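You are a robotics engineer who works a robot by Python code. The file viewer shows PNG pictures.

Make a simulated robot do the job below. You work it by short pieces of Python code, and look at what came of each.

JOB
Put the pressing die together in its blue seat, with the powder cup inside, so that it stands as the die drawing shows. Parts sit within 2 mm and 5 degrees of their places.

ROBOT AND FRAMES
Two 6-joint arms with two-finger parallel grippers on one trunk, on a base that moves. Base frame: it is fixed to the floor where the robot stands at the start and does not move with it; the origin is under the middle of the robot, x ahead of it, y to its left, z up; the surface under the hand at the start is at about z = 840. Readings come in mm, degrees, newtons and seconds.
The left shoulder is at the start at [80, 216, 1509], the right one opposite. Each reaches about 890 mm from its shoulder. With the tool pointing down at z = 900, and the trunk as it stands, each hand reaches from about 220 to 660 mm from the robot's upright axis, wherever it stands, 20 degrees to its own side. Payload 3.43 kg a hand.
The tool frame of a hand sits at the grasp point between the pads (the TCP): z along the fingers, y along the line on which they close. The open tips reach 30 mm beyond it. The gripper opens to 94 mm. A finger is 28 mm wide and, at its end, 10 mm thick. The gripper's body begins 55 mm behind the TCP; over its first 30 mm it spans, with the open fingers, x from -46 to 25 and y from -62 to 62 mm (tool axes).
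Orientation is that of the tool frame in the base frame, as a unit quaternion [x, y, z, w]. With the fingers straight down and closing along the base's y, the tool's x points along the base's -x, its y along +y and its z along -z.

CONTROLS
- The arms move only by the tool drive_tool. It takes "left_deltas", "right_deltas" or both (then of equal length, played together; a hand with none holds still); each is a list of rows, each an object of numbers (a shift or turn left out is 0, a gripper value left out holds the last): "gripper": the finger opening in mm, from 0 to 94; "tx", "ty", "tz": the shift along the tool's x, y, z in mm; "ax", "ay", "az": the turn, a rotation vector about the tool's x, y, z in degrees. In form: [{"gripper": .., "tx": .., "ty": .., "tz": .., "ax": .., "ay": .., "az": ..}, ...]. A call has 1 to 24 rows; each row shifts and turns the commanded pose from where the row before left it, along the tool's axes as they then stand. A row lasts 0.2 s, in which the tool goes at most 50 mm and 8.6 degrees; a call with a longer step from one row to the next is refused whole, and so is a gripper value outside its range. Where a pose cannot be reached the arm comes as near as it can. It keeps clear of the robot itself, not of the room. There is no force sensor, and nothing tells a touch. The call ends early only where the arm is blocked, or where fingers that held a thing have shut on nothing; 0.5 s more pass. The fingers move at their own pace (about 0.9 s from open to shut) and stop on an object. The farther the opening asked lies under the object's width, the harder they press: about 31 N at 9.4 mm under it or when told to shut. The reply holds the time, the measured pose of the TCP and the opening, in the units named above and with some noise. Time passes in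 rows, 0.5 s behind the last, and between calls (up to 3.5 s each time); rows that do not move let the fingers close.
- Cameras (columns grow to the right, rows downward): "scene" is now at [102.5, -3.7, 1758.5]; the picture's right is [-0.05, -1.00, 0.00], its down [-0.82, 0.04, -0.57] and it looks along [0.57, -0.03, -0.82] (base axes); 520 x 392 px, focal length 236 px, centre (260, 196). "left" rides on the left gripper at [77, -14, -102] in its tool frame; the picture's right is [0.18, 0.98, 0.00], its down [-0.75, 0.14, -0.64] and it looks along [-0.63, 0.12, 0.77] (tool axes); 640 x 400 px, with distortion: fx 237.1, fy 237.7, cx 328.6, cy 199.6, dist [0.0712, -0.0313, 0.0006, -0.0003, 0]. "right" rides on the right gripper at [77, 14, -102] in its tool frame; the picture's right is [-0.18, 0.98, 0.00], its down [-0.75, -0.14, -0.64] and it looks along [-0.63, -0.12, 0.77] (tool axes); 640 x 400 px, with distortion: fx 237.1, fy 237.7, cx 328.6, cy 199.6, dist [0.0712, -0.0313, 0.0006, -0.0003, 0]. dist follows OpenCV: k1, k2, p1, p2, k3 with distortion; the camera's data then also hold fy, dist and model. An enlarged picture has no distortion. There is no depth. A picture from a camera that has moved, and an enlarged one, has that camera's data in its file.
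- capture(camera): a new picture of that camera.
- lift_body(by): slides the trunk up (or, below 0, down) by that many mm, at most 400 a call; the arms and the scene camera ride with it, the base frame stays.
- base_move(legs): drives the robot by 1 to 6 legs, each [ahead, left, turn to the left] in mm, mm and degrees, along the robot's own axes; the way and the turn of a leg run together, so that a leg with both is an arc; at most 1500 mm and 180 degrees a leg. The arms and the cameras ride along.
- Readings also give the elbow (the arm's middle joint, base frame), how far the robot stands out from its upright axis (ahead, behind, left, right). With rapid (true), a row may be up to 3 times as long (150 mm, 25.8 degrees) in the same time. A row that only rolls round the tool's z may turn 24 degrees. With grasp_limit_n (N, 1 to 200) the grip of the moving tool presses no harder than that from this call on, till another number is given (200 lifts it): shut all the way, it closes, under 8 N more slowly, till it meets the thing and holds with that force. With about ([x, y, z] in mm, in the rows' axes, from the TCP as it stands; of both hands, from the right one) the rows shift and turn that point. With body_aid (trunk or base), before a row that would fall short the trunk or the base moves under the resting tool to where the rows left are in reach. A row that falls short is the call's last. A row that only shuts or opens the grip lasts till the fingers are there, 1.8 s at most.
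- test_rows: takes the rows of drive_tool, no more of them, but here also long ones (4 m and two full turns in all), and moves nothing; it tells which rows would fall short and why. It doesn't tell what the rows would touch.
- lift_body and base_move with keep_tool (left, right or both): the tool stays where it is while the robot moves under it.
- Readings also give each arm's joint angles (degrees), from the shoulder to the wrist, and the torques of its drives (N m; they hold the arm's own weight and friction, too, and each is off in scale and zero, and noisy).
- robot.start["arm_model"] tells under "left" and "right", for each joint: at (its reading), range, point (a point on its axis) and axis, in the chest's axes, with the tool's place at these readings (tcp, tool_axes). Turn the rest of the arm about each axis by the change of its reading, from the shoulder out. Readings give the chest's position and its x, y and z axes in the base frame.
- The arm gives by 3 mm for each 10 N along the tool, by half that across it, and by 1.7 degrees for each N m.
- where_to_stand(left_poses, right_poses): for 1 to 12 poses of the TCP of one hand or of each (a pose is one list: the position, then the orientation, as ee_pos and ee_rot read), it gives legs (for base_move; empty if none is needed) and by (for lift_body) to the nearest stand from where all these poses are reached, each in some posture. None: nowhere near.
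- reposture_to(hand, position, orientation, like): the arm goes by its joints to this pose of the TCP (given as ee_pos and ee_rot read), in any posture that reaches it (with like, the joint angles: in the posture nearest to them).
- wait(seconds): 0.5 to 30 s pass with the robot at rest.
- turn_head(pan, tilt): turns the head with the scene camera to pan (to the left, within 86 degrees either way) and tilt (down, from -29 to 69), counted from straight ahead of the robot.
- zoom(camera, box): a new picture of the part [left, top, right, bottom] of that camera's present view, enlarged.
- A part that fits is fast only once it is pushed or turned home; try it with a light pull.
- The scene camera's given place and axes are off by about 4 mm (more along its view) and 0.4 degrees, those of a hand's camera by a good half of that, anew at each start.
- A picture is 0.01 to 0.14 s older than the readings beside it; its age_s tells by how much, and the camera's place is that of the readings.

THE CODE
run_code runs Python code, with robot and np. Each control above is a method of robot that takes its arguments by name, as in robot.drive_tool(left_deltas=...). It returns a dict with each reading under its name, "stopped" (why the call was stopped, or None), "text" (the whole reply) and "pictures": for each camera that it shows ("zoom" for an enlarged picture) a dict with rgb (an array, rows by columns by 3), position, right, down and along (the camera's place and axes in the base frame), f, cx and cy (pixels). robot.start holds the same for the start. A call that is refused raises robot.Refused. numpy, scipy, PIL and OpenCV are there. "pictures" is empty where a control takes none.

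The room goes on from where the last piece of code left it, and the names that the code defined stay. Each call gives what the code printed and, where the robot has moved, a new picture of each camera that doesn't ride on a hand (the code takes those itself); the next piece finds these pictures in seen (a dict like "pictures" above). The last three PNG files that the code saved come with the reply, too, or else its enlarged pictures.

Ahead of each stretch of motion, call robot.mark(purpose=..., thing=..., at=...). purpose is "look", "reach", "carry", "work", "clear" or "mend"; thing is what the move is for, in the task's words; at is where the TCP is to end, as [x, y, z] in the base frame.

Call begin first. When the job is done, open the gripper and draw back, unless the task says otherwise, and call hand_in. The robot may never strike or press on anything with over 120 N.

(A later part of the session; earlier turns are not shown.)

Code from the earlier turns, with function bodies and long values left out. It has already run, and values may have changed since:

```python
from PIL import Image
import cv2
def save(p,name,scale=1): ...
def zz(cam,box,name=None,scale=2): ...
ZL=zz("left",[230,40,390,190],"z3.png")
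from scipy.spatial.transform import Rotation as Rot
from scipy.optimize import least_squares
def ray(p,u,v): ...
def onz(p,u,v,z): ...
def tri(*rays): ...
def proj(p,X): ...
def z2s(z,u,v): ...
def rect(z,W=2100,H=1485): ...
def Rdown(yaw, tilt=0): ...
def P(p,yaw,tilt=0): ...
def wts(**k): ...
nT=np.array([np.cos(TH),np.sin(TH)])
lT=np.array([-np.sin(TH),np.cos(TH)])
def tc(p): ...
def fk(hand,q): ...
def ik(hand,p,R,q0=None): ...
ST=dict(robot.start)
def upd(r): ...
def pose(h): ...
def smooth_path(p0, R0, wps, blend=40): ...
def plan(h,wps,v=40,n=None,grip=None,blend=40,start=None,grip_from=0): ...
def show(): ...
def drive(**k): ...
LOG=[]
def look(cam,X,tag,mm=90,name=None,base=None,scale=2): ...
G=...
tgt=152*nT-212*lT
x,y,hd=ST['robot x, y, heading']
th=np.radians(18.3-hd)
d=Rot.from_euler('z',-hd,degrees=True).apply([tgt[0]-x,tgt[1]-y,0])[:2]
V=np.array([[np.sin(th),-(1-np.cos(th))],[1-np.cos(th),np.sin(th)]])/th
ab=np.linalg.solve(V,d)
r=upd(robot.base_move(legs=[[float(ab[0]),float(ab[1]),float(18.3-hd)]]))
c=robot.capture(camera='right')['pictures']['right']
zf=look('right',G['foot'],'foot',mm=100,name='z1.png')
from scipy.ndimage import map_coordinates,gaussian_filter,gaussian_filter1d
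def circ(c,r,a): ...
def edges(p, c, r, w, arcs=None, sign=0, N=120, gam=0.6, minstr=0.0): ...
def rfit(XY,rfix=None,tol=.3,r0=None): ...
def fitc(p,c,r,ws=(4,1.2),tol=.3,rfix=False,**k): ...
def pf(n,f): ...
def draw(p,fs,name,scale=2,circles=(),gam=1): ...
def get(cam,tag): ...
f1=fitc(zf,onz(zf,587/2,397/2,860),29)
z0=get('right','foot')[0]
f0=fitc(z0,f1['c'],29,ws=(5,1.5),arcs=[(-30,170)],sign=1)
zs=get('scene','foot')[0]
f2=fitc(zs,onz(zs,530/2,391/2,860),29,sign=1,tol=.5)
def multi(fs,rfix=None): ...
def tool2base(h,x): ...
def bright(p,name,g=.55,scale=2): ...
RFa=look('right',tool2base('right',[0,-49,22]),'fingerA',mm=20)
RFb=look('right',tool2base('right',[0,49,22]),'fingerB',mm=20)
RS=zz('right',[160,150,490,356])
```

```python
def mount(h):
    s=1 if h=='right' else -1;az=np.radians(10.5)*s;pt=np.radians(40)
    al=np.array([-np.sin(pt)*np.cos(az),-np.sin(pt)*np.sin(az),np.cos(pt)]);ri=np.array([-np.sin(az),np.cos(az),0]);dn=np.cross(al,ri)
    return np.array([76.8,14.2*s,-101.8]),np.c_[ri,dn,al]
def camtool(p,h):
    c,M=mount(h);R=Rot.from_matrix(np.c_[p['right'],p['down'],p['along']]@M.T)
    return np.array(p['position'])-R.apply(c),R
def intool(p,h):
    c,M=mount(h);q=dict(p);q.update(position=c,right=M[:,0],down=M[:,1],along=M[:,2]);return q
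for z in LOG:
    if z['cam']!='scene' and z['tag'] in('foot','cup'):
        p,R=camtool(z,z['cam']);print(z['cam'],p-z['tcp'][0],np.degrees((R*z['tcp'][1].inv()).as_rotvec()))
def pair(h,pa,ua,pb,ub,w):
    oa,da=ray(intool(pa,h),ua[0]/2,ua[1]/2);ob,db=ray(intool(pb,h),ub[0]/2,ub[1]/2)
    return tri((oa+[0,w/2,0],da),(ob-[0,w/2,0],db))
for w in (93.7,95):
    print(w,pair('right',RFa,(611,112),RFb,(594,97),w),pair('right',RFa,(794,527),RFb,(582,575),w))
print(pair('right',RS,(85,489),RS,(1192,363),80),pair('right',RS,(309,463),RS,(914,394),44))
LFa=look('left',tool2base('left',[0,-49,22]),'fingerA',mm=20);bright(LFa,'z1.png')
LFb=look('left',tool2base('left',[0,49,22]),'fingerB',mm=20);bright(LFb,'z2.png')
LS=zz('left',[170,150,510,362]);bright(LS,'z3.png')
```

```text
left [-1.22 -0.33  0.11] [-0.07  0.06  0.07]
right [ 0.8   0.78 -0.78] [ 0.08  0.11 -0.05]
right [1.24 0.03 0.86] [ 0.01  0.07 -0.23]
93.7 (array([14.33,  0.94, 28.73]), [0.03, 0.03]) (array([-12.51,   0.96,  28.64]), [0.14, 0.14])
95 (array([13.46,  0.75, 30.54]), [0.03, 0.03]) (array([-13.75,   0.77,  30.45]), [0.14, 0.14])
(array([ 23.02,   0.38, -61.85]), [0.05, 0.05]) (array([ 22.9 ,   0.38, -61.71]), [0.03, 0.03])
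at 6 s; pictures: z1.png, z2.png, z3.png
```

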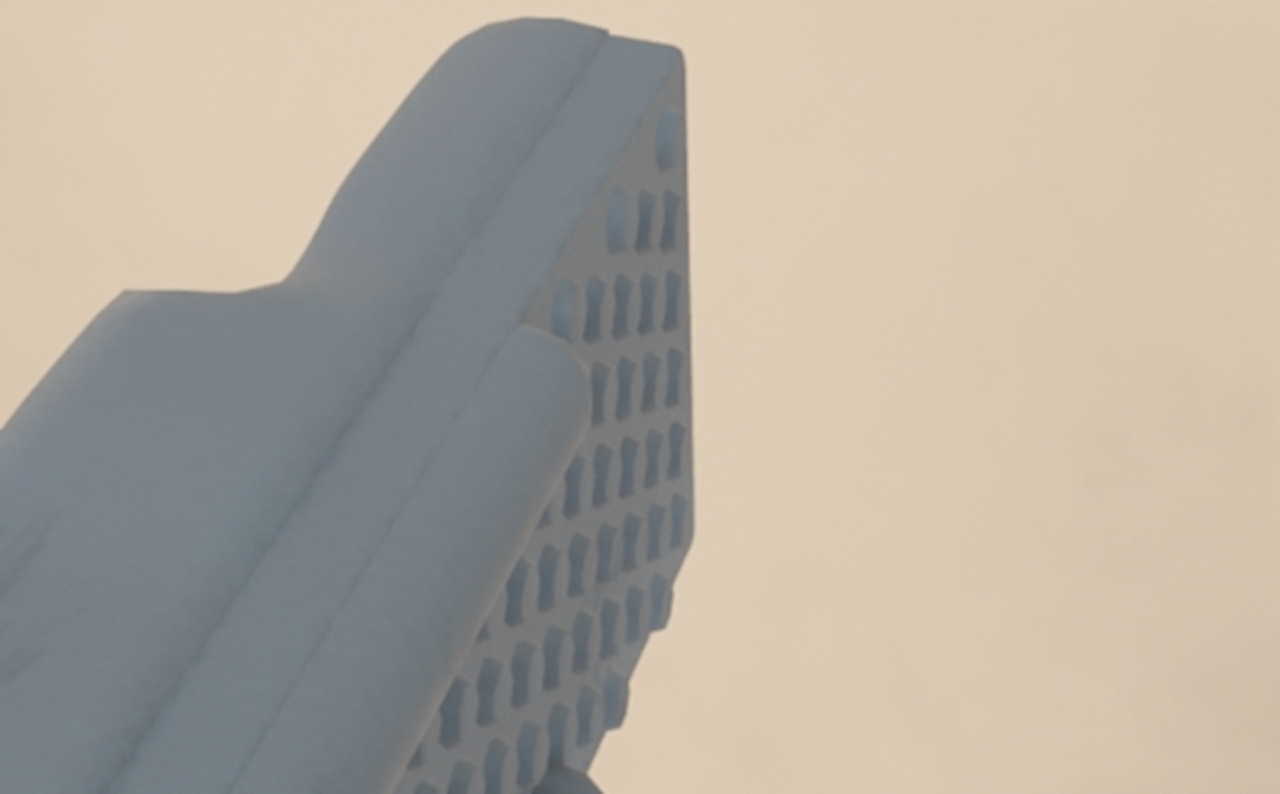

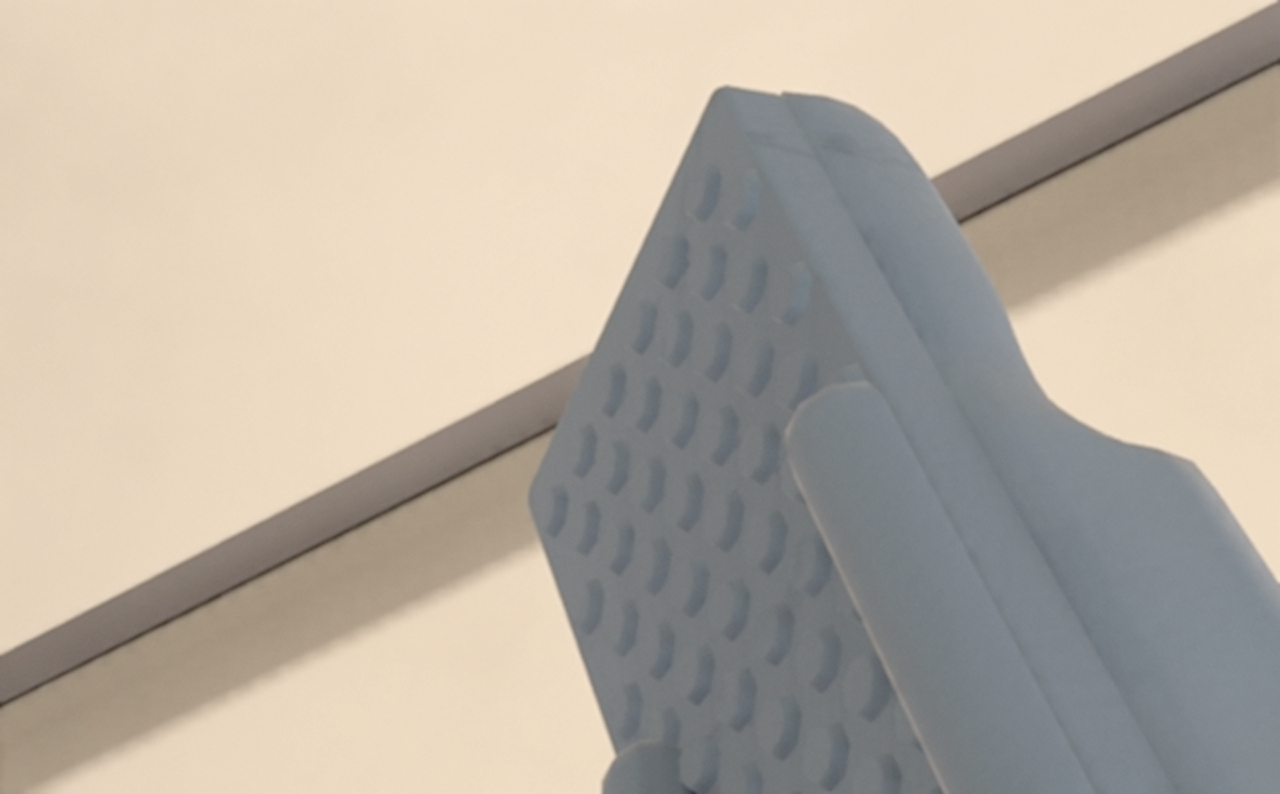

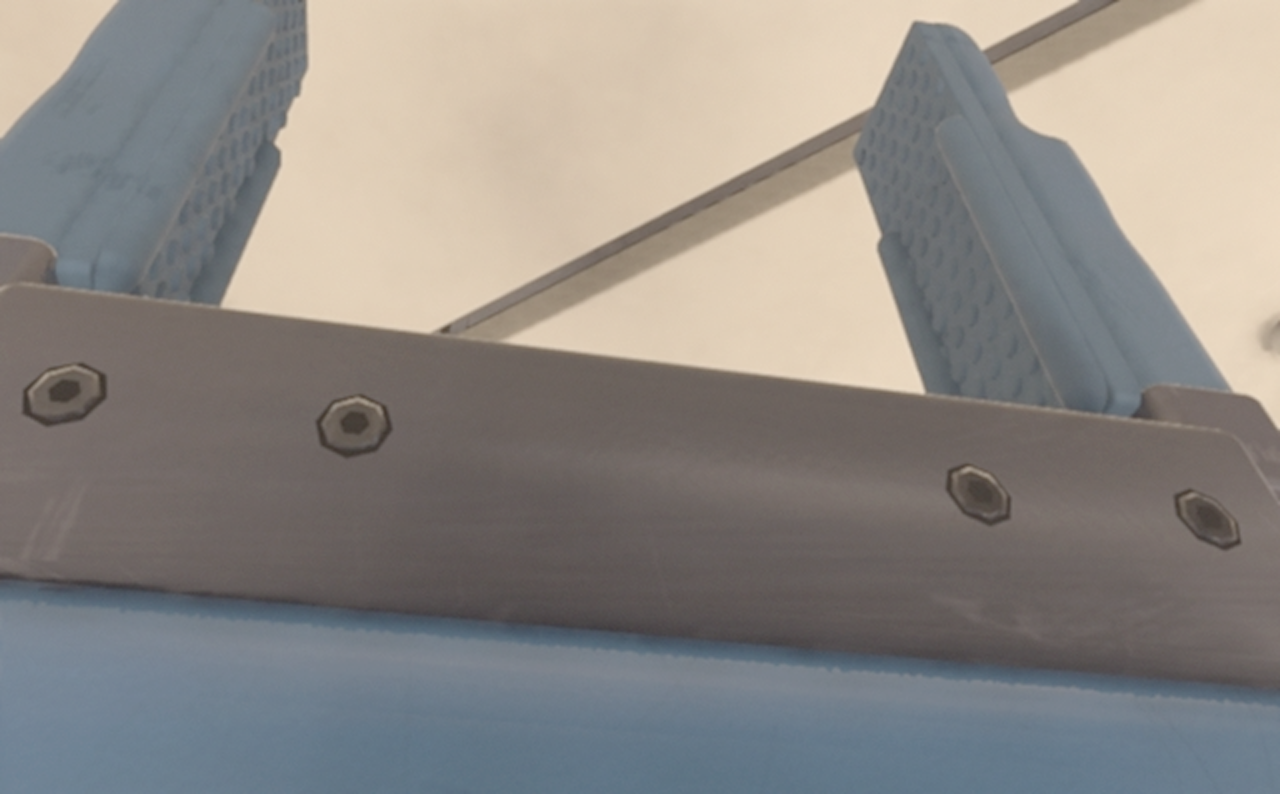

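```python
for w in (94,95):
    print(w,pair('left',LFa,(684,48),LFb,(720,86),w),pair('left',LFa,(694,538),LFb,(529,497),w))
print(pair('left',LS,(65,394),LS,(1207,520),80),pair('left',LS,(354,425),LS,(979,494),44))
T=840
zb=get('left','barrel')[0];zc=get('left','cup')[0];za=get('left','a1')[0]
fb=fitc(zb,onz(ZL,420/2,292/2,T+61.5),29);pf('barrel out',fb)
fb2=fitc(zb,fb['c'],16.5,ws=(1.5,.6),tol=.15);pf('bore',fb2)
fc=fitc(zc,onz(ZL,830/2,321/2,T+10),15);pf('cup red',fc)
fa=fitc(za,onz(ZL,443/2,647/2,T+11.5),16,arcs=[(-100,100)]);pf('a1',fa)
draw(zb,[fb,fb2],'z1.png');draw(zc,[fc],'z2.png');draw(za,[fa],'z3.png')
SC={}
for k,c0,r0,kw in [('cup',[638,247,T+10],15,{}),('a1',[756,148,T+11.5],16,dict(arcs=[(-100,100)])),('a2',[976,-172,T+11.5],16,dict(arcs=[(-100,100)])),('pl',[772,-169,T+63.5],22,dict(arcs=[(-100,100)])),('seat',[469,149,T+20],40,{}),('barrel',[631,146,T+61.5],29,{})]:
    fs=[fitc(z,c0,r0,ws=(6,2),tol=.5,**kw) for z in get('scene',k)]
    for f in fs: pf(k,f)
    print(multi(fs));SC[k]=fs[-1]['c']
```

```text
94 (array([15.59,  0.77, 24.98]), [0.14, 0.14]) (array([-11.21,   0.7 ,  24.98]), [0.1, 0.1])
95 (array([14.94,  0.93, 26.33]), [0.14, 0.14]) (array([-12.15,   0.86,  26.33]), [0.1, 0.1])
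(array([ 24.38,   1.1 , -66.13]), [0.11, 0.11]) (array([ 24.38,   1.15, -66.06]), [0.06, 0.06])
barrel out [631.32 143.42 901.5 ] D=58.22 (99, 120) sd 0.05
bore [631.05 143.55 901.5 ] D=32.49 (119, 120) sd 0.03
cup red [634.29 244.17 850.  ] D=30.46 (120, 120) sd 0.02
a1 [756.1  144.46 851.5 ] D=31.97 (67, 67) sd 0.06
cup [634.93 247.84 850.  ] D=30.23 (120, 120) sd 0.08
cup [633.67 247.99 850.  ] D=30.34 (120, 120) sd 0.07
(array([632.25, 246.41, 854.35,  15.07]), np.float64(0.19606518764656491))
a1 [756.11 147.9  851.5 ] D=31.79 (67, 67) sd 0.08
a1 [755.18 147.6  851.5 ] D=31.93 (67, 67) sd 0.07
(array([754.45, 147.3 , 853.59,  15.83]), np.float64(0.24263910449389278))
a2 [ 975.78 -172.41  851.5 ] D=31.80 (67, 67) sd 0.12
a2 [ 975.45 -173.08  851.5 ] D=31.95 (67, 67) sd 0.08
(array([ 976.29, -172.83,  850.77,   15.91]), np.float64(0.27850070275610184))
pl [ 771.73 -169.13  903.5 ] D=43.79 (63, 67) sd 0.08
pl [ 771.34 -169.63  903.5 ] D=43.94 (67, 67) sd 0.06
(array([ 771.69, -169.42,  903.4 ,   21.86]), np.float64(0.22351238851610347))
seat [469.96 149.06 860.  ] D=80.35 (119, 120) sd 0.16
seat [468.78 149.16 860.  ] D=80.39 (120, 120) sd 0.14
(array([468.21, 148.16, 863.96,  40.01]), np.float64(0.23494782701670033))
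barrel [631.71 146.64 901.5 ] D=58.24 (114, 120) sd 0.13
barrel [631.55 147.03 901.5 ] D=56.79 (92, 120) sd 0.18
(array([631.19, 146.49, 902.41,  28.79]), np.float64(0.3759273605321611))
at 6 s; pictures: z1.png, z2.png, z3.png
```

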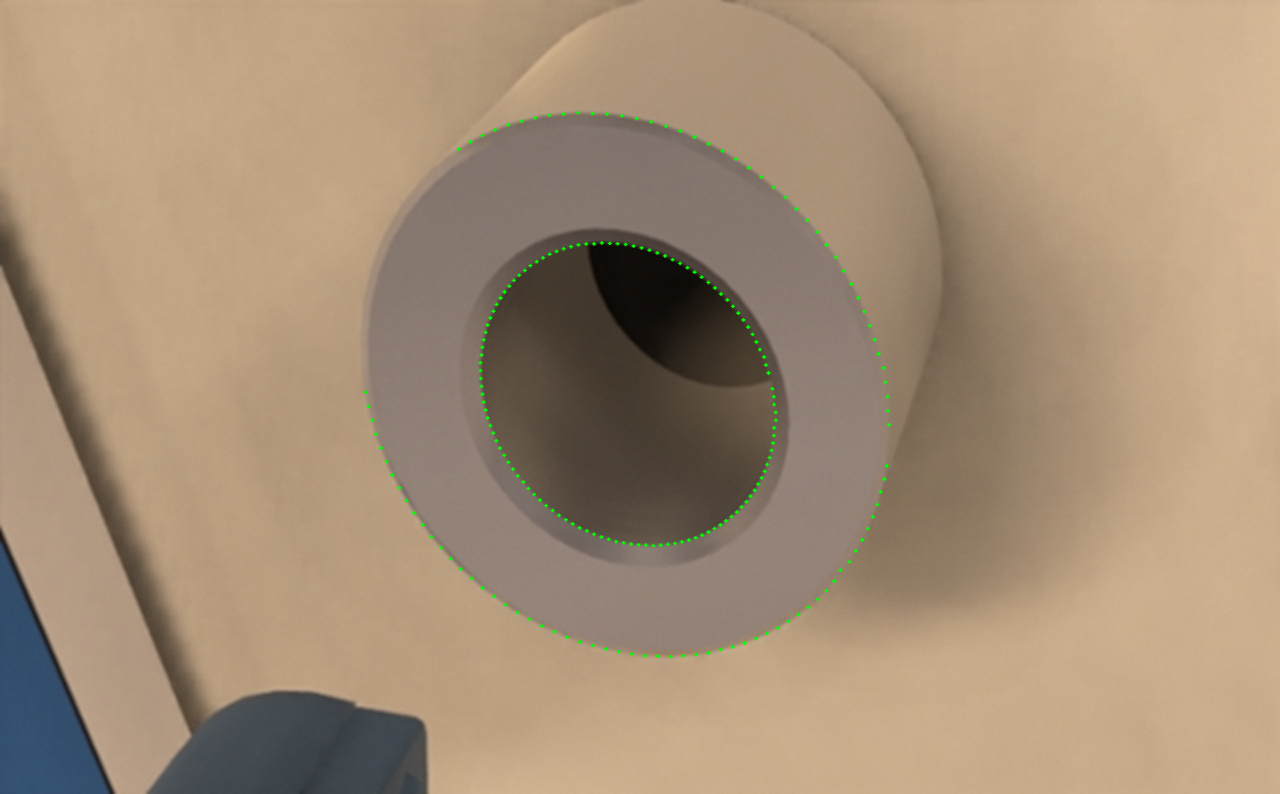

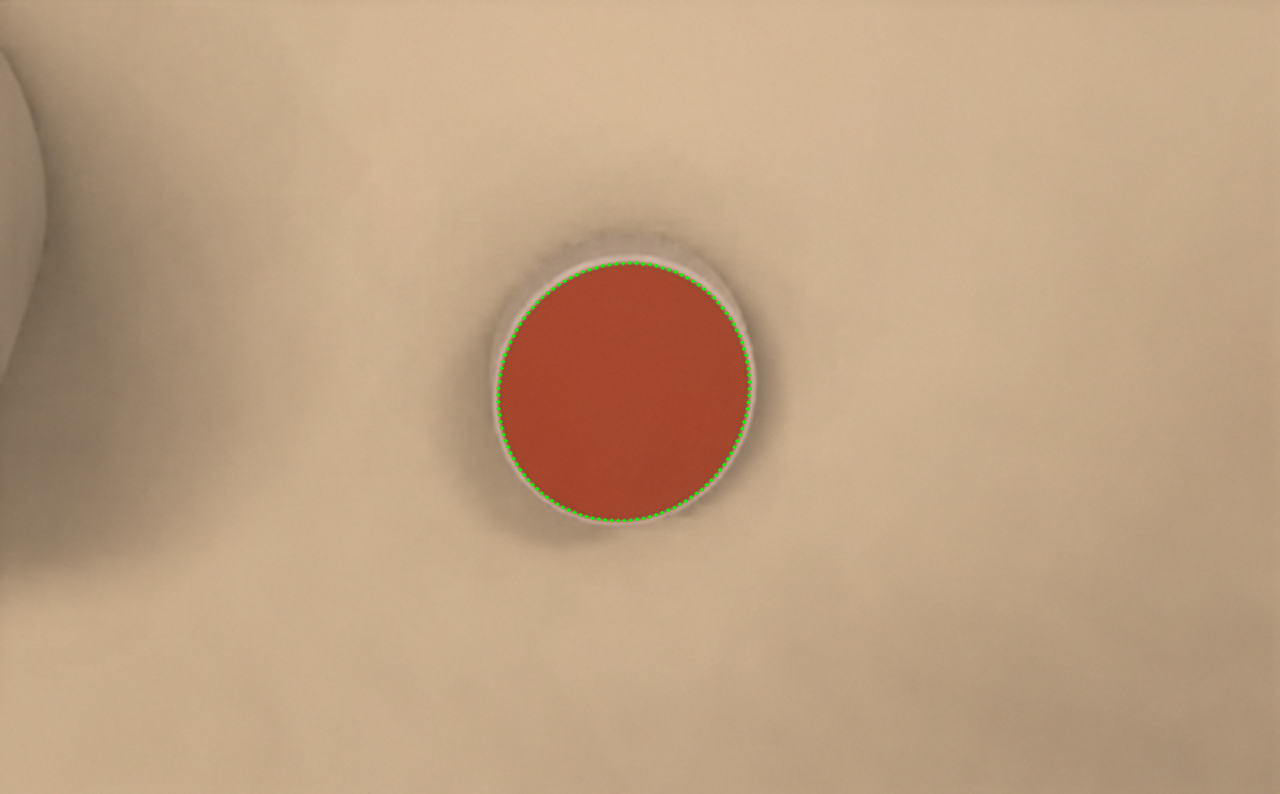

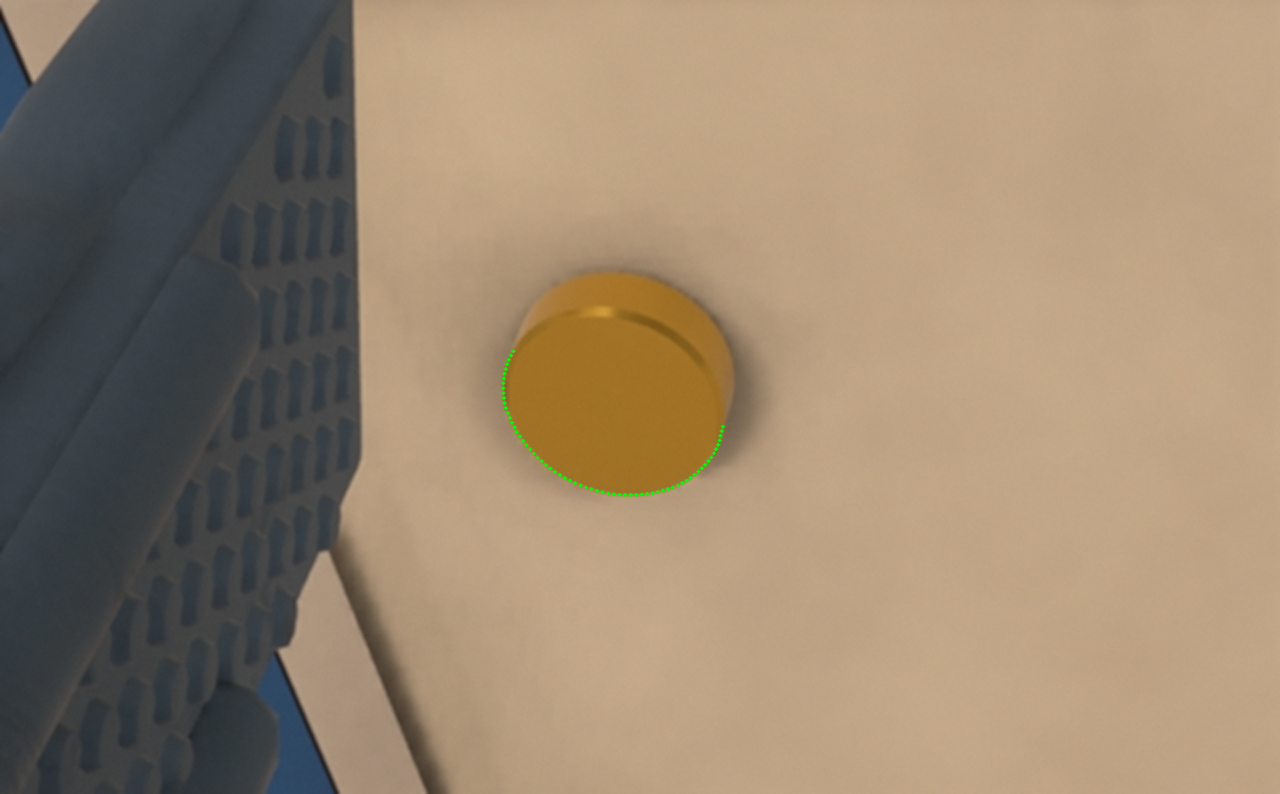

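```python
CAL={'left':dict(d=np.array([-1.4,-0.9,3.8]),r=np.zeros(3)),'right':dict(d=np.array([0,-0.8,-0.1]),r=np.zeros(3))}
def corr(p,frame=None):
    # picture with the calibrated camera pose; frame=(pos,Rot) overrides the tool pose
    h=p['cam'];tp,R=frame or camtool(p,h);c,M=mount(h);M2=(R*Rot.from_rotvec(CAL[h]['r'])).as_matrix()@M
    q=dict(p);q.update(position=tp+R.apply(c+CAL[h]['d']),right=M2[:,0],down=M2[:,1],along=M2[:,2],raw=p);return q
def cpose(h): return camtool(robot.capture(camera=h)['pictures'][h],h)
def rpy(R): return (R*Rot.from_quat([0,1,0,0]).inv()).as_euler('xyz',degrees=True)
def go(h,wps,test=False,limit=None,extra=(),pre=(),**k):
    rows=list(pre)+plan(h,wps,start=cpose(h),**k)+list(extra)
    if test: print(len(rows),robot.test_rows(**{h+'_deltas':rows})['text']);return rows
    kw={h+'_deltas':rows}
    if limit: kw['grasp_limit_n']=limit
    r=upd(robot.drive_tool(**kw));rep(h,wps[-1][0]);return r
def rep(h,aim=None):
    p,R=cpose(h);print(h,'aim',None if aim is None else np.array(aim),'cam-tcp',p,rpy(R),'| read',pose(h)[0],rpy(pose(h)[1]),'w',ST[h+'_width'],'stopped',ST['stopped'],'\n   q',ST[h+'_joint angles'],'tau',ST[h+'_joint torques'],'t',ST['t'],'trunk',ST['trunk travel left (down, up)'])
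rep('right');rep('left')
robot.mark(purpose="reach",thing="foot",at=[559.5,-342.8,880])
go('right',[([559.5,-342.8,930],Rdown(8.5)),([559.5,-342.8,880],Rdown(8.5))],v=32,grip=76)
zf2=look('right',[559.5,-342.8,858],'foot',mm=80,name='z1.png')
g1=fitc(corr(zf),[559,-343,857.5],28.7);g2=fitc(corr(zf2),[559,-343,857.5],28.7,sign=1);pf('hi',g1);pf('lo',g2);print(multi([g1,g2]))
draw(g2['p'],[g2],'z1.png',gam=.6)
```

```text
right aim None cam-tcp [ 553.44 -342.47  999.46] [ 0.01 -0.05  8.49] | read [ 552.2 -342.5  998.6] [-0.01 -0.11  8.72] w 93.7 stopped None 
   q [20.7, -25.2, 0.0, 129.0, 0.0, -103.6, -10.9] tau [0.51, 0.7, 0.12, 7.75, -0.03, -0.13, -0.02] t 5.7 trunk [-840.0, 0.0]
left aim None cam-tcp [ 452.29  541.3  1100.92] [ 0.12 -0.07 63.3 ] | read [ 452.   542.6 1101.6] [ 0.14 -0.22 63.18] w 94.0 stopped None 
   q [45.1, 30.4, 0.0, 82.9, 0.0, -113.2, -0.4] tau [-0.7, 14.24, 0.21, 6.18, 0.04, 0.03, -0.12] t 5.7 trunk [-840.0, 0.0]
right aim [ 559.5 -342.8  880. ] cam-tcp [ 559.07 -343.    878.82] [-0.09  0.    8.54] | read [ 558.  -342.8  878.8] [0.   0.   8.72] w 76.1 stopped None 
   q [20.8, -22.9, 0.0, 105.8, 0.0, -82.9, -11.0] tau [0.24, 0.29, -0.08, 7.99, -0.08, 0.04, -0.01] t 7.5 trunk [-840.0, 0.0]
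hi [ 559.67 -342.83  857.5 ] D=57.47 (120, 120) sd 0.03
lo [ 560.49 -345.19  857.5 ] D=60.90 (34, 114) sd 0.12
(array([ 557.22, -343.24,  863.91,   28.21]), np.float64(0.8094377111364803))
at 8 s; pictures: scene, z1.png
```

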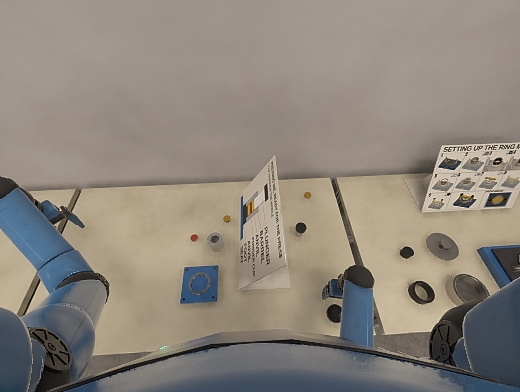

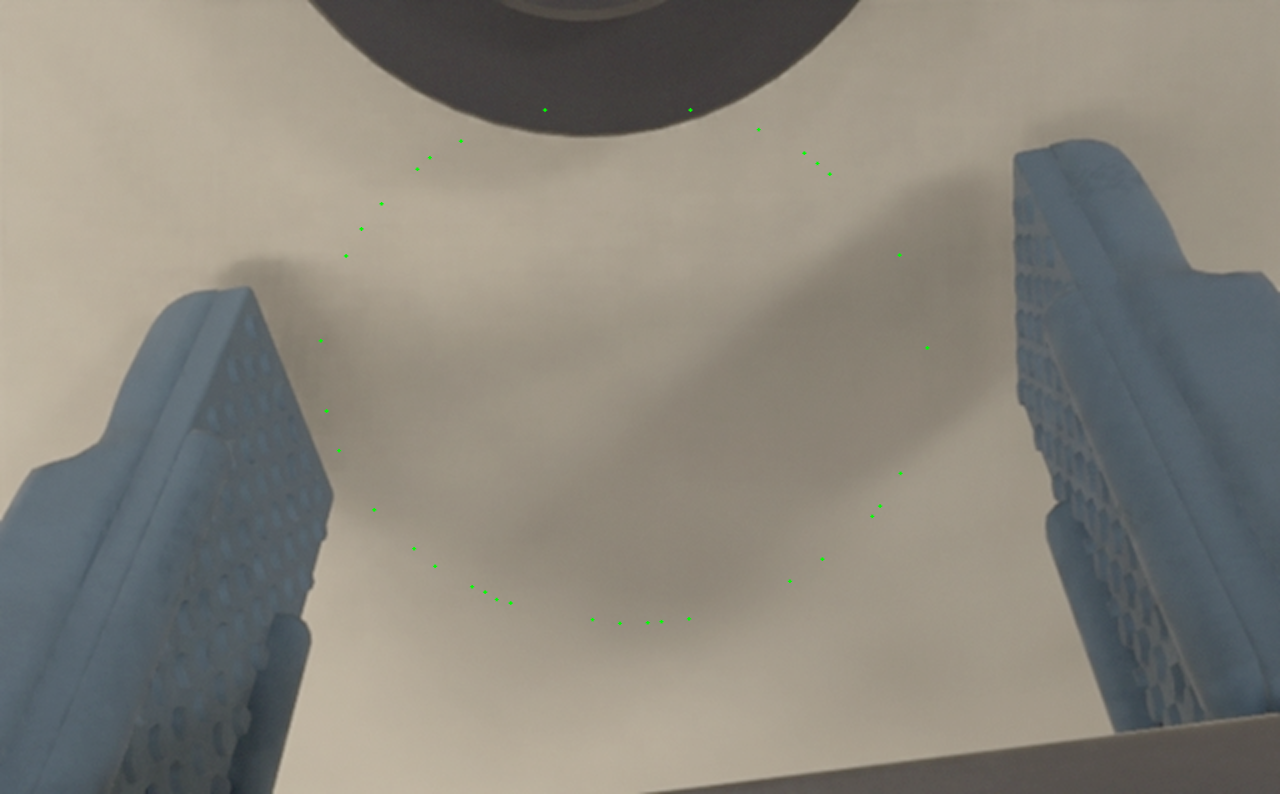

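```python
c=robot.capture(camera='right')['pictures']['right'];save(c,'right.png',2)
e=onz(corr(zf2),585/2,135/2,857.5);print(e)
c0=e+28.7*np.array([-np.cos(np.radians(19)),-np.sin(np.radians(19)),0])
zf3=look('right',c0,'foot',mm=85)
g3=fitc(corr(zf3),c0,28.7,sign=1,ws=(6,1.2));pf('now',g3);print(tc(g3['c']))
draw(g3['p'],[g3],'z1.png',gam=.6)
def survey(keys=None):
    for k,r0,kw in [('cup',15.1,{}),('a1',15.9,dict(arcs=[(-100,100)])),('a2',15.9,dict(arcs=[(-100,100)])),('pl',22,dict(arcs=[(-100,100)])),('seat',40,{}),('barrel',29,{})]:
        if keys and k not in keys: continue
        try: f=fitc(look('scene',SC[k],k),SC[k],r0,ws=(6,2),tol=.5,**kw);pf(k+' moved '+str(f['c']-SC[k]),f)
        except Exception as ex: print(k,'fail',ex)
survey()
```

```text
[ 532.9  -347.57  857.5 ]
now [ 504.79 -346.42  857.5 ] D=56.55 (93, 93) sd 0.02
[ 370.49 -487.4   857.5 ]
cup moved [0.01 0.27 0.  ] [633.68 248.26 850.  ] D=30.32 (120, 120) sd 0.07
a1 moved [-0.04  0.13  0.  ] [755.14 147.73 851.5 ] D=31.96 (67, 67) sd 0.08
a2 moved [0.06 0.29 0.  ] [ 975.5  -172.79  851.5 ] D=31.80 (67, 67) sd 0.06
pl moved [-0.06  0.3   0.  ] [ 771.29 -169.33  903.5 ] D=43.88 (67, 67) sd 0.06
seat moved [0.01 0.19 0.  ] [468.79 149.35 860.  ] D=80.42 (120, 120) sd 0.13
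barrel moved [-0.05  0.24  0.  ] [631.5  147.28 901.5 ] D=56.80 (91, 120) sd 0.16
at 8 s; pictures: right.png, z1.png
```

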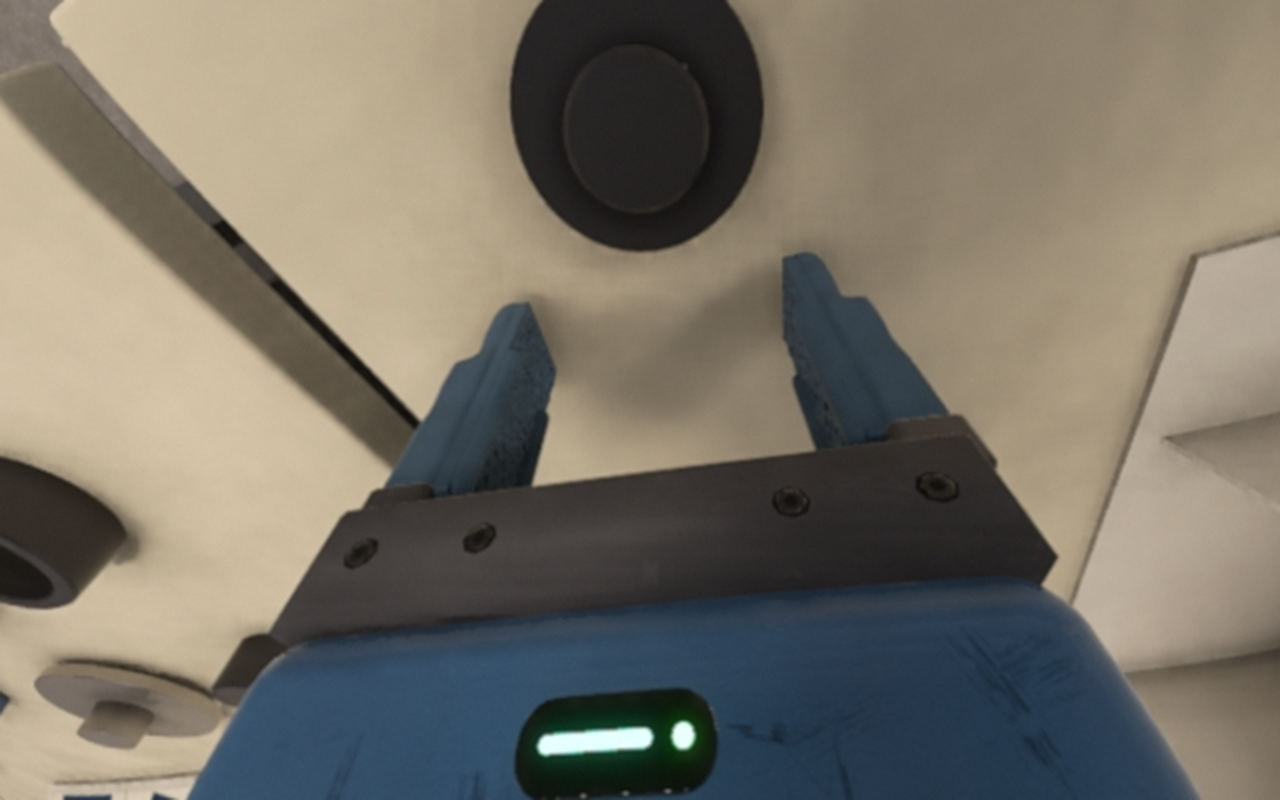

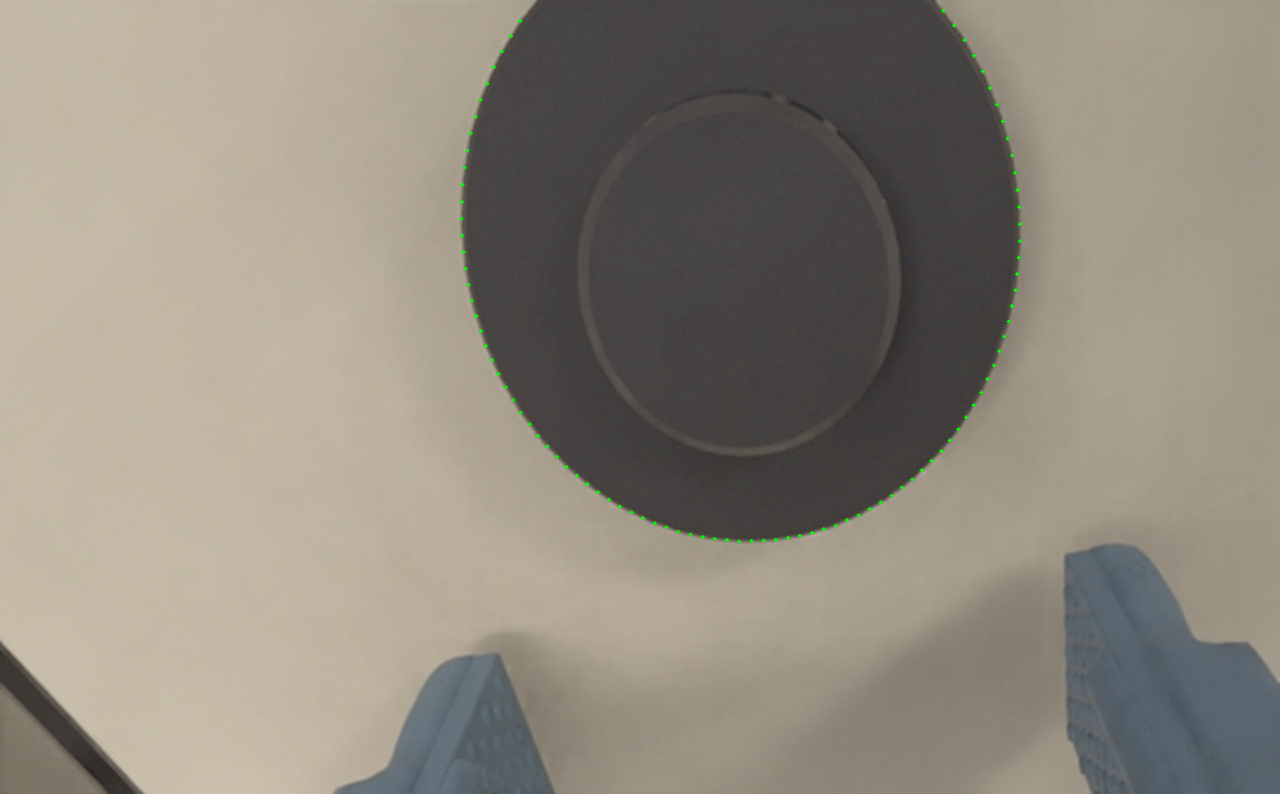

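```python
for b in (0,1,2):
    print(b,pair('right',RFa,(611,112),RFb,(594,97),93.7+b)[0],pair('right',zf2,(249.5,286.5),zf2,(1014,155),76.1+b)[0],pair('right',zf2,(333,494),zf2,(1017,391),76.1+b)[0])
for gam in (.6,1,2.2):
    g1=fitc(corr(zf),[559,-343,857.5],28.7,gam=gam,arcs=[(-110,110)]);g3=fitc(corr(zf3),g3['c'],28.5,sign=1,gam=gam)
    d1=g1['p']['position'][2]-857.5;d3=g3['p']['position'][2]-857.5
    dl=(g1['r']-g3['r'])/(g3['r']/d3-g1['r']/d1);print(gam,2*g1['r'],2*g3['r'],dl,2*g1['r']*(1+dl/d1),multi([g3],29)[0],multi([g1],29)[0])
    pf('scene foot',fitc(zs,[557,-340,857.3],29,sign=1,tol=.5,gam=gam,arcs=[(-100,100)]))
    pf('scene ring',fitc(get('scene','seat')[0],SC['seat'],40,tol=.5,gam=gam))
    pf('scene ring in',fitc(get('scene','seat')[0],SC['seat'],30.5,ws=(2,1),tol=.4,gam=gam))
print(zf3['rgb'][110,222:240,1])
```

```text
0 [14.33  0.94 28.73] [14.29  0.89 28.61] [-12.54   0.81  28.93]
1 [13.66  0.79 30.13] [13.47  0.71 30.33] [-13.72   0.63  30.65]
2 [12.99  0.65 31.52] [12.64  0.54 32.04] [-14.89   0.46  32.37]
0.6 57.46948150093354 56.55067257075214 4.114934952681894 58.43947066419329 [ 505.4  -346.57  854.34   28.28] [ 560.45 -342.84  855.25   28.73]
scene foot [ 556.64 -340.63  857.3 ] D=57.85 (67, 67) sd 0.06
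scene ring [469.96 149.06 860.  ] D=80.35 (119, 120) sd 0.16
scene ring in [469.31 148.65 860.  ] D=59.70 (120, 120) sd 0.15
1 57.51373253505562 56.59537940382213 4.1095555284101755 58.483199545983226 [ 505.39 -346.56  854.44   28.3 ] [ 560.39 -342.84  855.44   28.76]
scene foot [ 556.64 -340.63  857.3 ] D=57.86 (67, 67) sd 0.06
scene ring [469.96 149.07 860.  ] D=80.32 (119, 120) sd 0.16
scene ring in [469.27 148.67 860.  ] D=59.80 (119, 120) sd 0.15
2.2 57.622234342381475 56.70239436879191 4.108421676150266 58.5932623024106 [ 505.38 -346.56  854.68   28.35] [ 560.26 -342.85  855.9    28.81]
scene foot [ 556.64 -340.64  857.3 ] D=57.92 (67, 67) sd 0.05
scene ring [469.95 149.09 860.  ] D=80.22 (119, 120) sd 0.19
scene ring in [469.2  148.69 860.  ] D=60.02 (110, 120) sd 0.13
[116 116 117 116 116 115 117 118  83  46  40  32  29  30  29  30  29  28]
at 8 s; pictures: none, as the robot has not moved
```

```python
T=836.3
CAL['right']['d']=np.array([-.9,-.9,1.3]);CAL['left']['d']=np.array([-2.2,-.75,5.0])
edges.__defaults__=(None,0,120,1.0,0.0)
g3=fitc(corr(zf3),[506,-347,T+17.2],29,sign=1);pf('foot',g3)
tp=[g3['c'][0],g3['c'][1],T+38.7]
rows=go('right',[(tp,Rdown(8.5))],v=22,test=True)
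robot.mark(purpose="reach",thing="foot",at=[float(x) for x in tp])
go('right',[(tp,Rdown(8.5))],v=22)
zf4=look('right',g3['c'],'foot',mm=80)
g4=fitc(corr(zf4),g3['c'],29,sign=1,arcs=[(-110,110)]);pf('foot',g4);print(multi([g3,g4]))
draw(g4['p'],[g4],'z1.png',gam=.6,circles=[([*g4['c'][:2],T+.8],29)])
```

```text
foot [ 506.21 -346.51  853.5 ] D=57.79 (92, 92) sd 0.02
4 right hand would fall short: row 2, 3, 4 (row 2: the arm would meet the robot's body; short by 17.0 mm and 0.0 degrees; no clear posture reaches the last pose from here; it does with the base -71.0 mm ahead and 71.0 to the left; it does with the tool turned by [-15.0, -2.0, 0.0] degrees about the base axes; with body_aid the robot looks for a place from which the rows are in reach)
right aim [ 506.21 -346.51  875.  ] cam-tcp [ 544.28 -343.61  879.59] [-0.   -0.07  8.55] | read [ 545.5 -343.1  878.9] [-0.01 -0.11  8.83] w 76.1 stopped None 
   q [21.1, -24.8, 0.0, 106.9, 0.0, -82.0, -11.3] tau [0.56, 0.47, -0.07, 7.74, -0.09, -0.06, 0.01] t 8.2 trunk [-840.0, 0.0]
foot [ 504.67 -346.52  853.5 ] D=58.49 (73, 73) sd 0.02
(array([ 508.25, -346.98,  842.47,   31.54]), np.float64(0.13648997241253213))
at 8 s; pictures: scene, z1.png
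```

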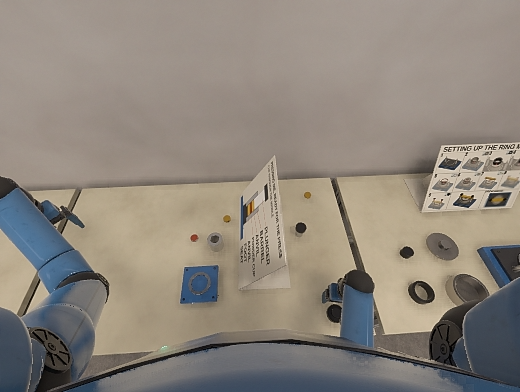

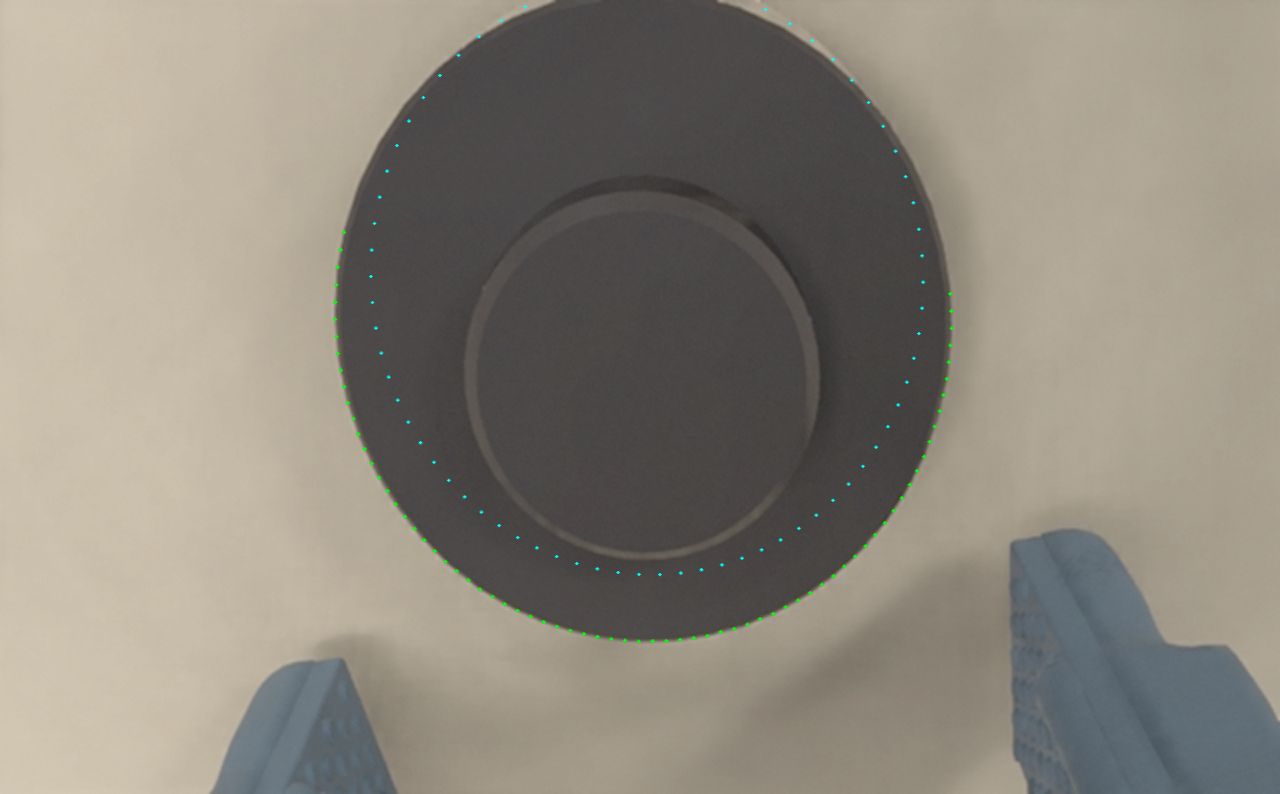

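```python
def go(h,wps,test=False,limit=None,extra=(),pre=(),**k):
    rows=list(pre)+plan(h,wps,start=cpose(h),**k)+list(extra)
    tx=robot.test_rows(**{h+'_deltas':rows})['text']
    if test: print(len(rows),tx);return rows
    if 'every row is in reach' not in tx: raise RuntimeError(tx)
    kw={h+'_deltas':rows}
    if limit: kw['grasp_limit_n']=limit
    r=upd(robot.drive_tool(**kw));rep(h,wps[-1][0]);return r
def rb(a,l,z):
    x,y,hd=ST['robot x, y, heading'];return np.array([x,y,0])+Rot.from_euler('z',hd,degrees=True).apply([a,l,z])
def torb(p):
    x,y,hd=ST['robot x, y, heading'];return Rot.from_euler('z',-hd,degrees=True).apply(np.array(p)-[x,y,0])
def tst(h,wps):
    p,R=cpose(h);rows=[]
    for pn,Rn in wps:
        d=R.inv().apply(np.array(pn)-p);a=np.degrees((R.inv()*Rn).as_rotvec());rows.append(dict(zip(['tx','ty','tz','ax','ay','az'],map(float,np.r_[d,a]))));p,R=np.array(pn),Rn
    return robot.test_rows(**{h+'_deltas':rows})['text']
fr=torb([505.5,-346.5,875]);print(fr,torb(SC['seat']))
for b in (0,10,20,30,40):
    print(b,[(s,'ok' if 'every row' in tst('right',[(rb(fr[0]+b+40,fr[1]+s,875),Rdown(8.5)),(rb(fr[0]+b,fr[1]+s,875),Rdown(8.5))]) else '-') for s in (0,10,20,30,40,50,60)])
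for a in (200,220,240):
  for z in (930,980):
    print(a,z,tst('right',[(rb(270,-230,z),Rdown(12)),(rb(a,-120,z),Rdown(45)),(rb(a,0,z),Rdown(70)),(rb(a,100,z),Rdown(75)),(rb(340,210,z),Rdown(75))])[:200])
for l in (210,240,260): print(l,tst('right',[(rb(300,-200,930),Rdown(20)),(rb(340,l,930),Rdown(75)),(rb(340,l,887),Rdown(75))])[:250])
```

```text
[ 216.08 -275.62  875.  ] [339.37 205.87 860.  ]
0 [(0, '-'), (10, '-'), (20, 'ok'), (30, 'ok'), (40, 'ok'), (50, 'ok'), (60, 'ok')]
10 [(0, '-'), (10, 'ok'), (20, 'ok'), (30, 'ok'), (40, 'ok'), (50, 'ok'), (60, 'ok')]
20 [(0, '-'), (10, 'ok'), (20, 'ok'), (30, 'ok'), (40, 'ok'), (50, 'ok'), (60, 'ok')]
30 [(0, 'ok'), (10, 'ok'), (20, 'ok'), (30, 'ok'), (40, 'ok'), (50, 'ok'), (60, 'ok')]
40 [(0, 'ok'), (10, 'ok'), (20, 'ok'), (30, 'ok'), (40, 'ok'), (50, 'ok'), (60, 'ok')]
200 930 right hand would fall short: row 4, 5 (row 4: the arm would meet the robot's body; short by 80.0 mm and 4.0 degrees; no clear posture reaches the last pose from here; it does with the base 0.0 mm ahea
200 980 right hand would fall short: row 4, 5 (row 4: the arm would meet the robot's body; short by 80.0 mm and 4.0 degrees; no clear posture reaches the last pose from here; it does with the base 0.0 mm ahea
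220 930 right hand would fall short: row 4, 5 (row 4: the arm would meet the robot's body; short by 53.0 mm and 3.0 degrees; no clear posture reaches the last pose from here; it does with the base 0.0 mm ahea
220 980 right hand would fall short: row 4, 5 (row 4: the arm would meet the robot's body; short by 57.0 mm and 3.0 degrees; no clear posture reaches the last pose from here; it does with the base 0.0 mm ahea
240 930 right hand would fall short: row 4, 5 (row 4: the arm would meet the robot's body; short by 34.0 mm and 2.0 degrees; no clear posture reaches the last pose from here; it does with the base 0.0 mm ahea
240 980 right hand would fall short: row 4, 5 (row 4: the arm would meet the robot's body; short by 33.0 mm and 2.0 degrees; no clear posture reaches the last pose from here; it does with the base 0.0 mm ahea
210 right hand would fall short: row 2, 3 (row 2: the arm would meet the robot's body; short by 26.0 mm and 3.0 degrees; no clear posture reaches the last pose from here; it does with the base 0.0 mm ahead and 100.0 to the left; it does with the tool tur
240 right hand would fall short: row 2, 3 (row 2: the arm would meet the robot's body; short by 60.0 mm and 7.0 degrees; no clear posture reaches the last pose from here; it does with the base 0.0 mm ahead and 100.0 to the left; it does with the tool tur
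260 right hand would fall short: row 2, 3 (row 2: the arm would meet the robot's body; short by 84.0 mm and 10.0 degrees; no clear posture reaches the last pose from here; it does with the base 0.0 mm ahead and 100.0 to the left; with body_aid the robot
at 8 s; pictures: scene
```

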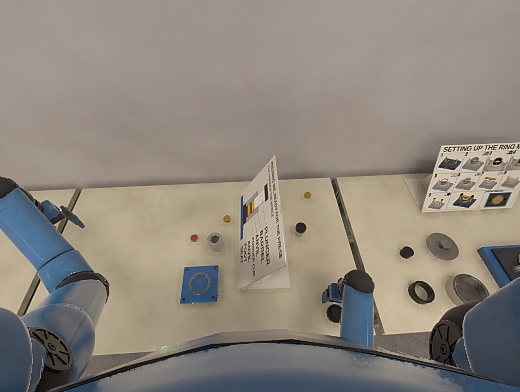

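```python
def pol(r,az,z): return rb(80+r*np.cos(np.radians(az)),-215.6+r*np.sin(np.radians(az)),z),Rdown(18.5+az)
def lim(r,z,lo,hi):
    for _ in range(6):
        m=(lo+hi)/2
        if 'every row' in tst('right',[pol(max(r,180),0,z),pol(r,0,z),pol(r,m/2,z),pol(r,m,z)]): lo=m
        else: hi=m
    return round(lo,1)
print('out',[(r,z,lim(r,z,0,-40)) for r in (110,130,150) for z in (875,930)])
print('in',[(r,z,lim(r,z,40,80)) for r,z in ((200,960),(260,960),(320,960),(400,960),(480,960),(520,960),(520,890),(520,1050))])
print([(r,'every row' in tst('right',[pol(300,0,889),pol(r,0,889)])) for r in (520,530,540,550,560,570)])
print([(r,z,'every row' in tst('right',[pol(400,0,950),pol(r,0,z)])) for r,z in ((560,900),(560,915),(560,930),(625,1020),(625,1040),(625,1060),(640,1060),(640,1080),(640,1100))])
```

```text
out [(110, 875, -16.2), (110, 930, -15.6), (130, 875, -17.5), (130, 930, -16.2), (150, 875, -18.8), (150, 930, -18.1)]
in [(200, 960, 63.8), (260, 960, 63.1), (320, 960, 60.6), (400, 960, 56.9), (480, 960, 56.9), (520, 960, 57.5), (520, 890, 57.5), (520, 1050, 57.5)]
[(520, True), (530, True), (540, True), (550, False), (560, False), (570, False)]
[(560, 900, False), (560, 915, True), (560, 930, True), (625, 1020, False), (625, 1040, True), (625, 1060, True), (640, 1060, False), (640, 1080, True), (640, 1100, True)]
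at 8 s; pictures: scene
```

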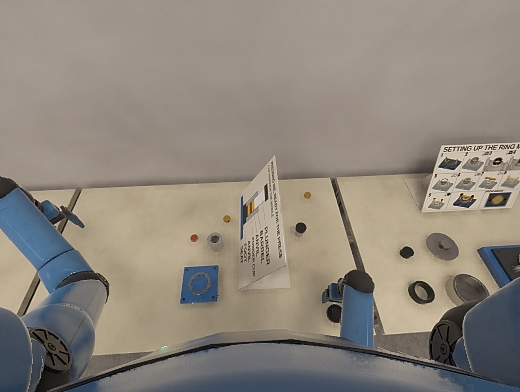

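```python
th=np.radians(6.0);V=np.array([[np.sin(th),-(1-np.cos(th))],[1-np.cos(th),np.sin(th)]])/th
ab=np.linalg.solve(V,[-22,-50]);print(ab)
robot.mark(purpose="mend",thing="foot",at=[505.5,-346.5,875.0])
r=upd(robot.base_move(legs=[[float(ab[0]),float(ab[1]),6.0]],keep_tool='right'));rep('right');print(ST['robot x, y, heading'],ST['stands out'])
zf5=look('right',g3['c'],'foot',mm=85)
g5=fitc(corr(zf5),g3['c'],29,sign=1,arcs=[(-110,110)],ws=(6,1.2));pf('foot',g5);print(multi([g5],29)[0])
for k,p in (('foot',g5['c']),('seat',SC['seat']),('a2',SC['a2'])):
    q=torb(p)[:2]-[80,-215.6];print(k,np.linalg.norm(q),np.degrees(np.arctan2(q[1],q[0])))
assert g5['n'][0]>60
tp=[g5['c'][0],g5['c'][1],T+38.7]
robot.mark(purpose="reach",thing="foot",at=[float(x) for x in tp])
go('right',[(tp,Rdown(10))],v=22)
zf6=look('right',g5['c'],'foot',mm=80)
g6=fitc(corr(zf6),g5['c'],29,sign=1,arcs=[(-110,110)]);pf('foot',g6);print(multi([g6],29)[0])
draw(g6['p'],[g6],'z1.png',gam=.6,circles=[([*g6['c'][:2],T+.8],29)]);
```

```text
[-24.6 -48.8]
right aim None cam-tcp [ 545.58 -342.16  879.89] [-0.16  0.19  8.77] | read [ 545.3 -341.5  878.6] [0.01 0.11 8.83] w 76.1 stopped None 
   q [15.1, -26.3, 0.0, 107.9, 0.0, -81.6, 0.6] tau [0.48, -0.01, -0.03, 7.72, -0.08, -0.05, -0.02] t 10.1 trunk [-840.0, 0.0]
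[204.7, -205.9, 24.5] [504.0, 388.0, 641.0, 351.0]
foot [ 505.49 -345.57  853.5 ] D=58.61 (73, 73) sd 0.03
[ 505.11 -345.51  854.83   29.31]
foot 140.53571111361634 -14.937216718142235
seat 527.9930351834781 54.3748676090317
a2 639.2770438788871 -6.661431957278106
right aim [ 505.49 -345.57  875.  ] cam-tcp [ 504.75 -346.66  874.5 ] [ 0.04 -0.38 10.08] | read [ 505.7 -347.1  875.7] [ 0.09 -0.24 10.1 ] w 76.1 stopped None 
   q [13.7, -32.5, 0.0, 110.2, 0.0, -77.4, 0.7] tau [0.58, -2.07, -0.27, 7.22, 0.03, 0.09, -0.02] t 11.2 trunk [-840.0, 0.0]
foot [ 505.02 -346.33  853.5 ] D=58.08 (73, 73) sd 0.07
[ 504.91 -346.33  853.67   29.04]
at 11 s; pictures: scene, z1.png
```

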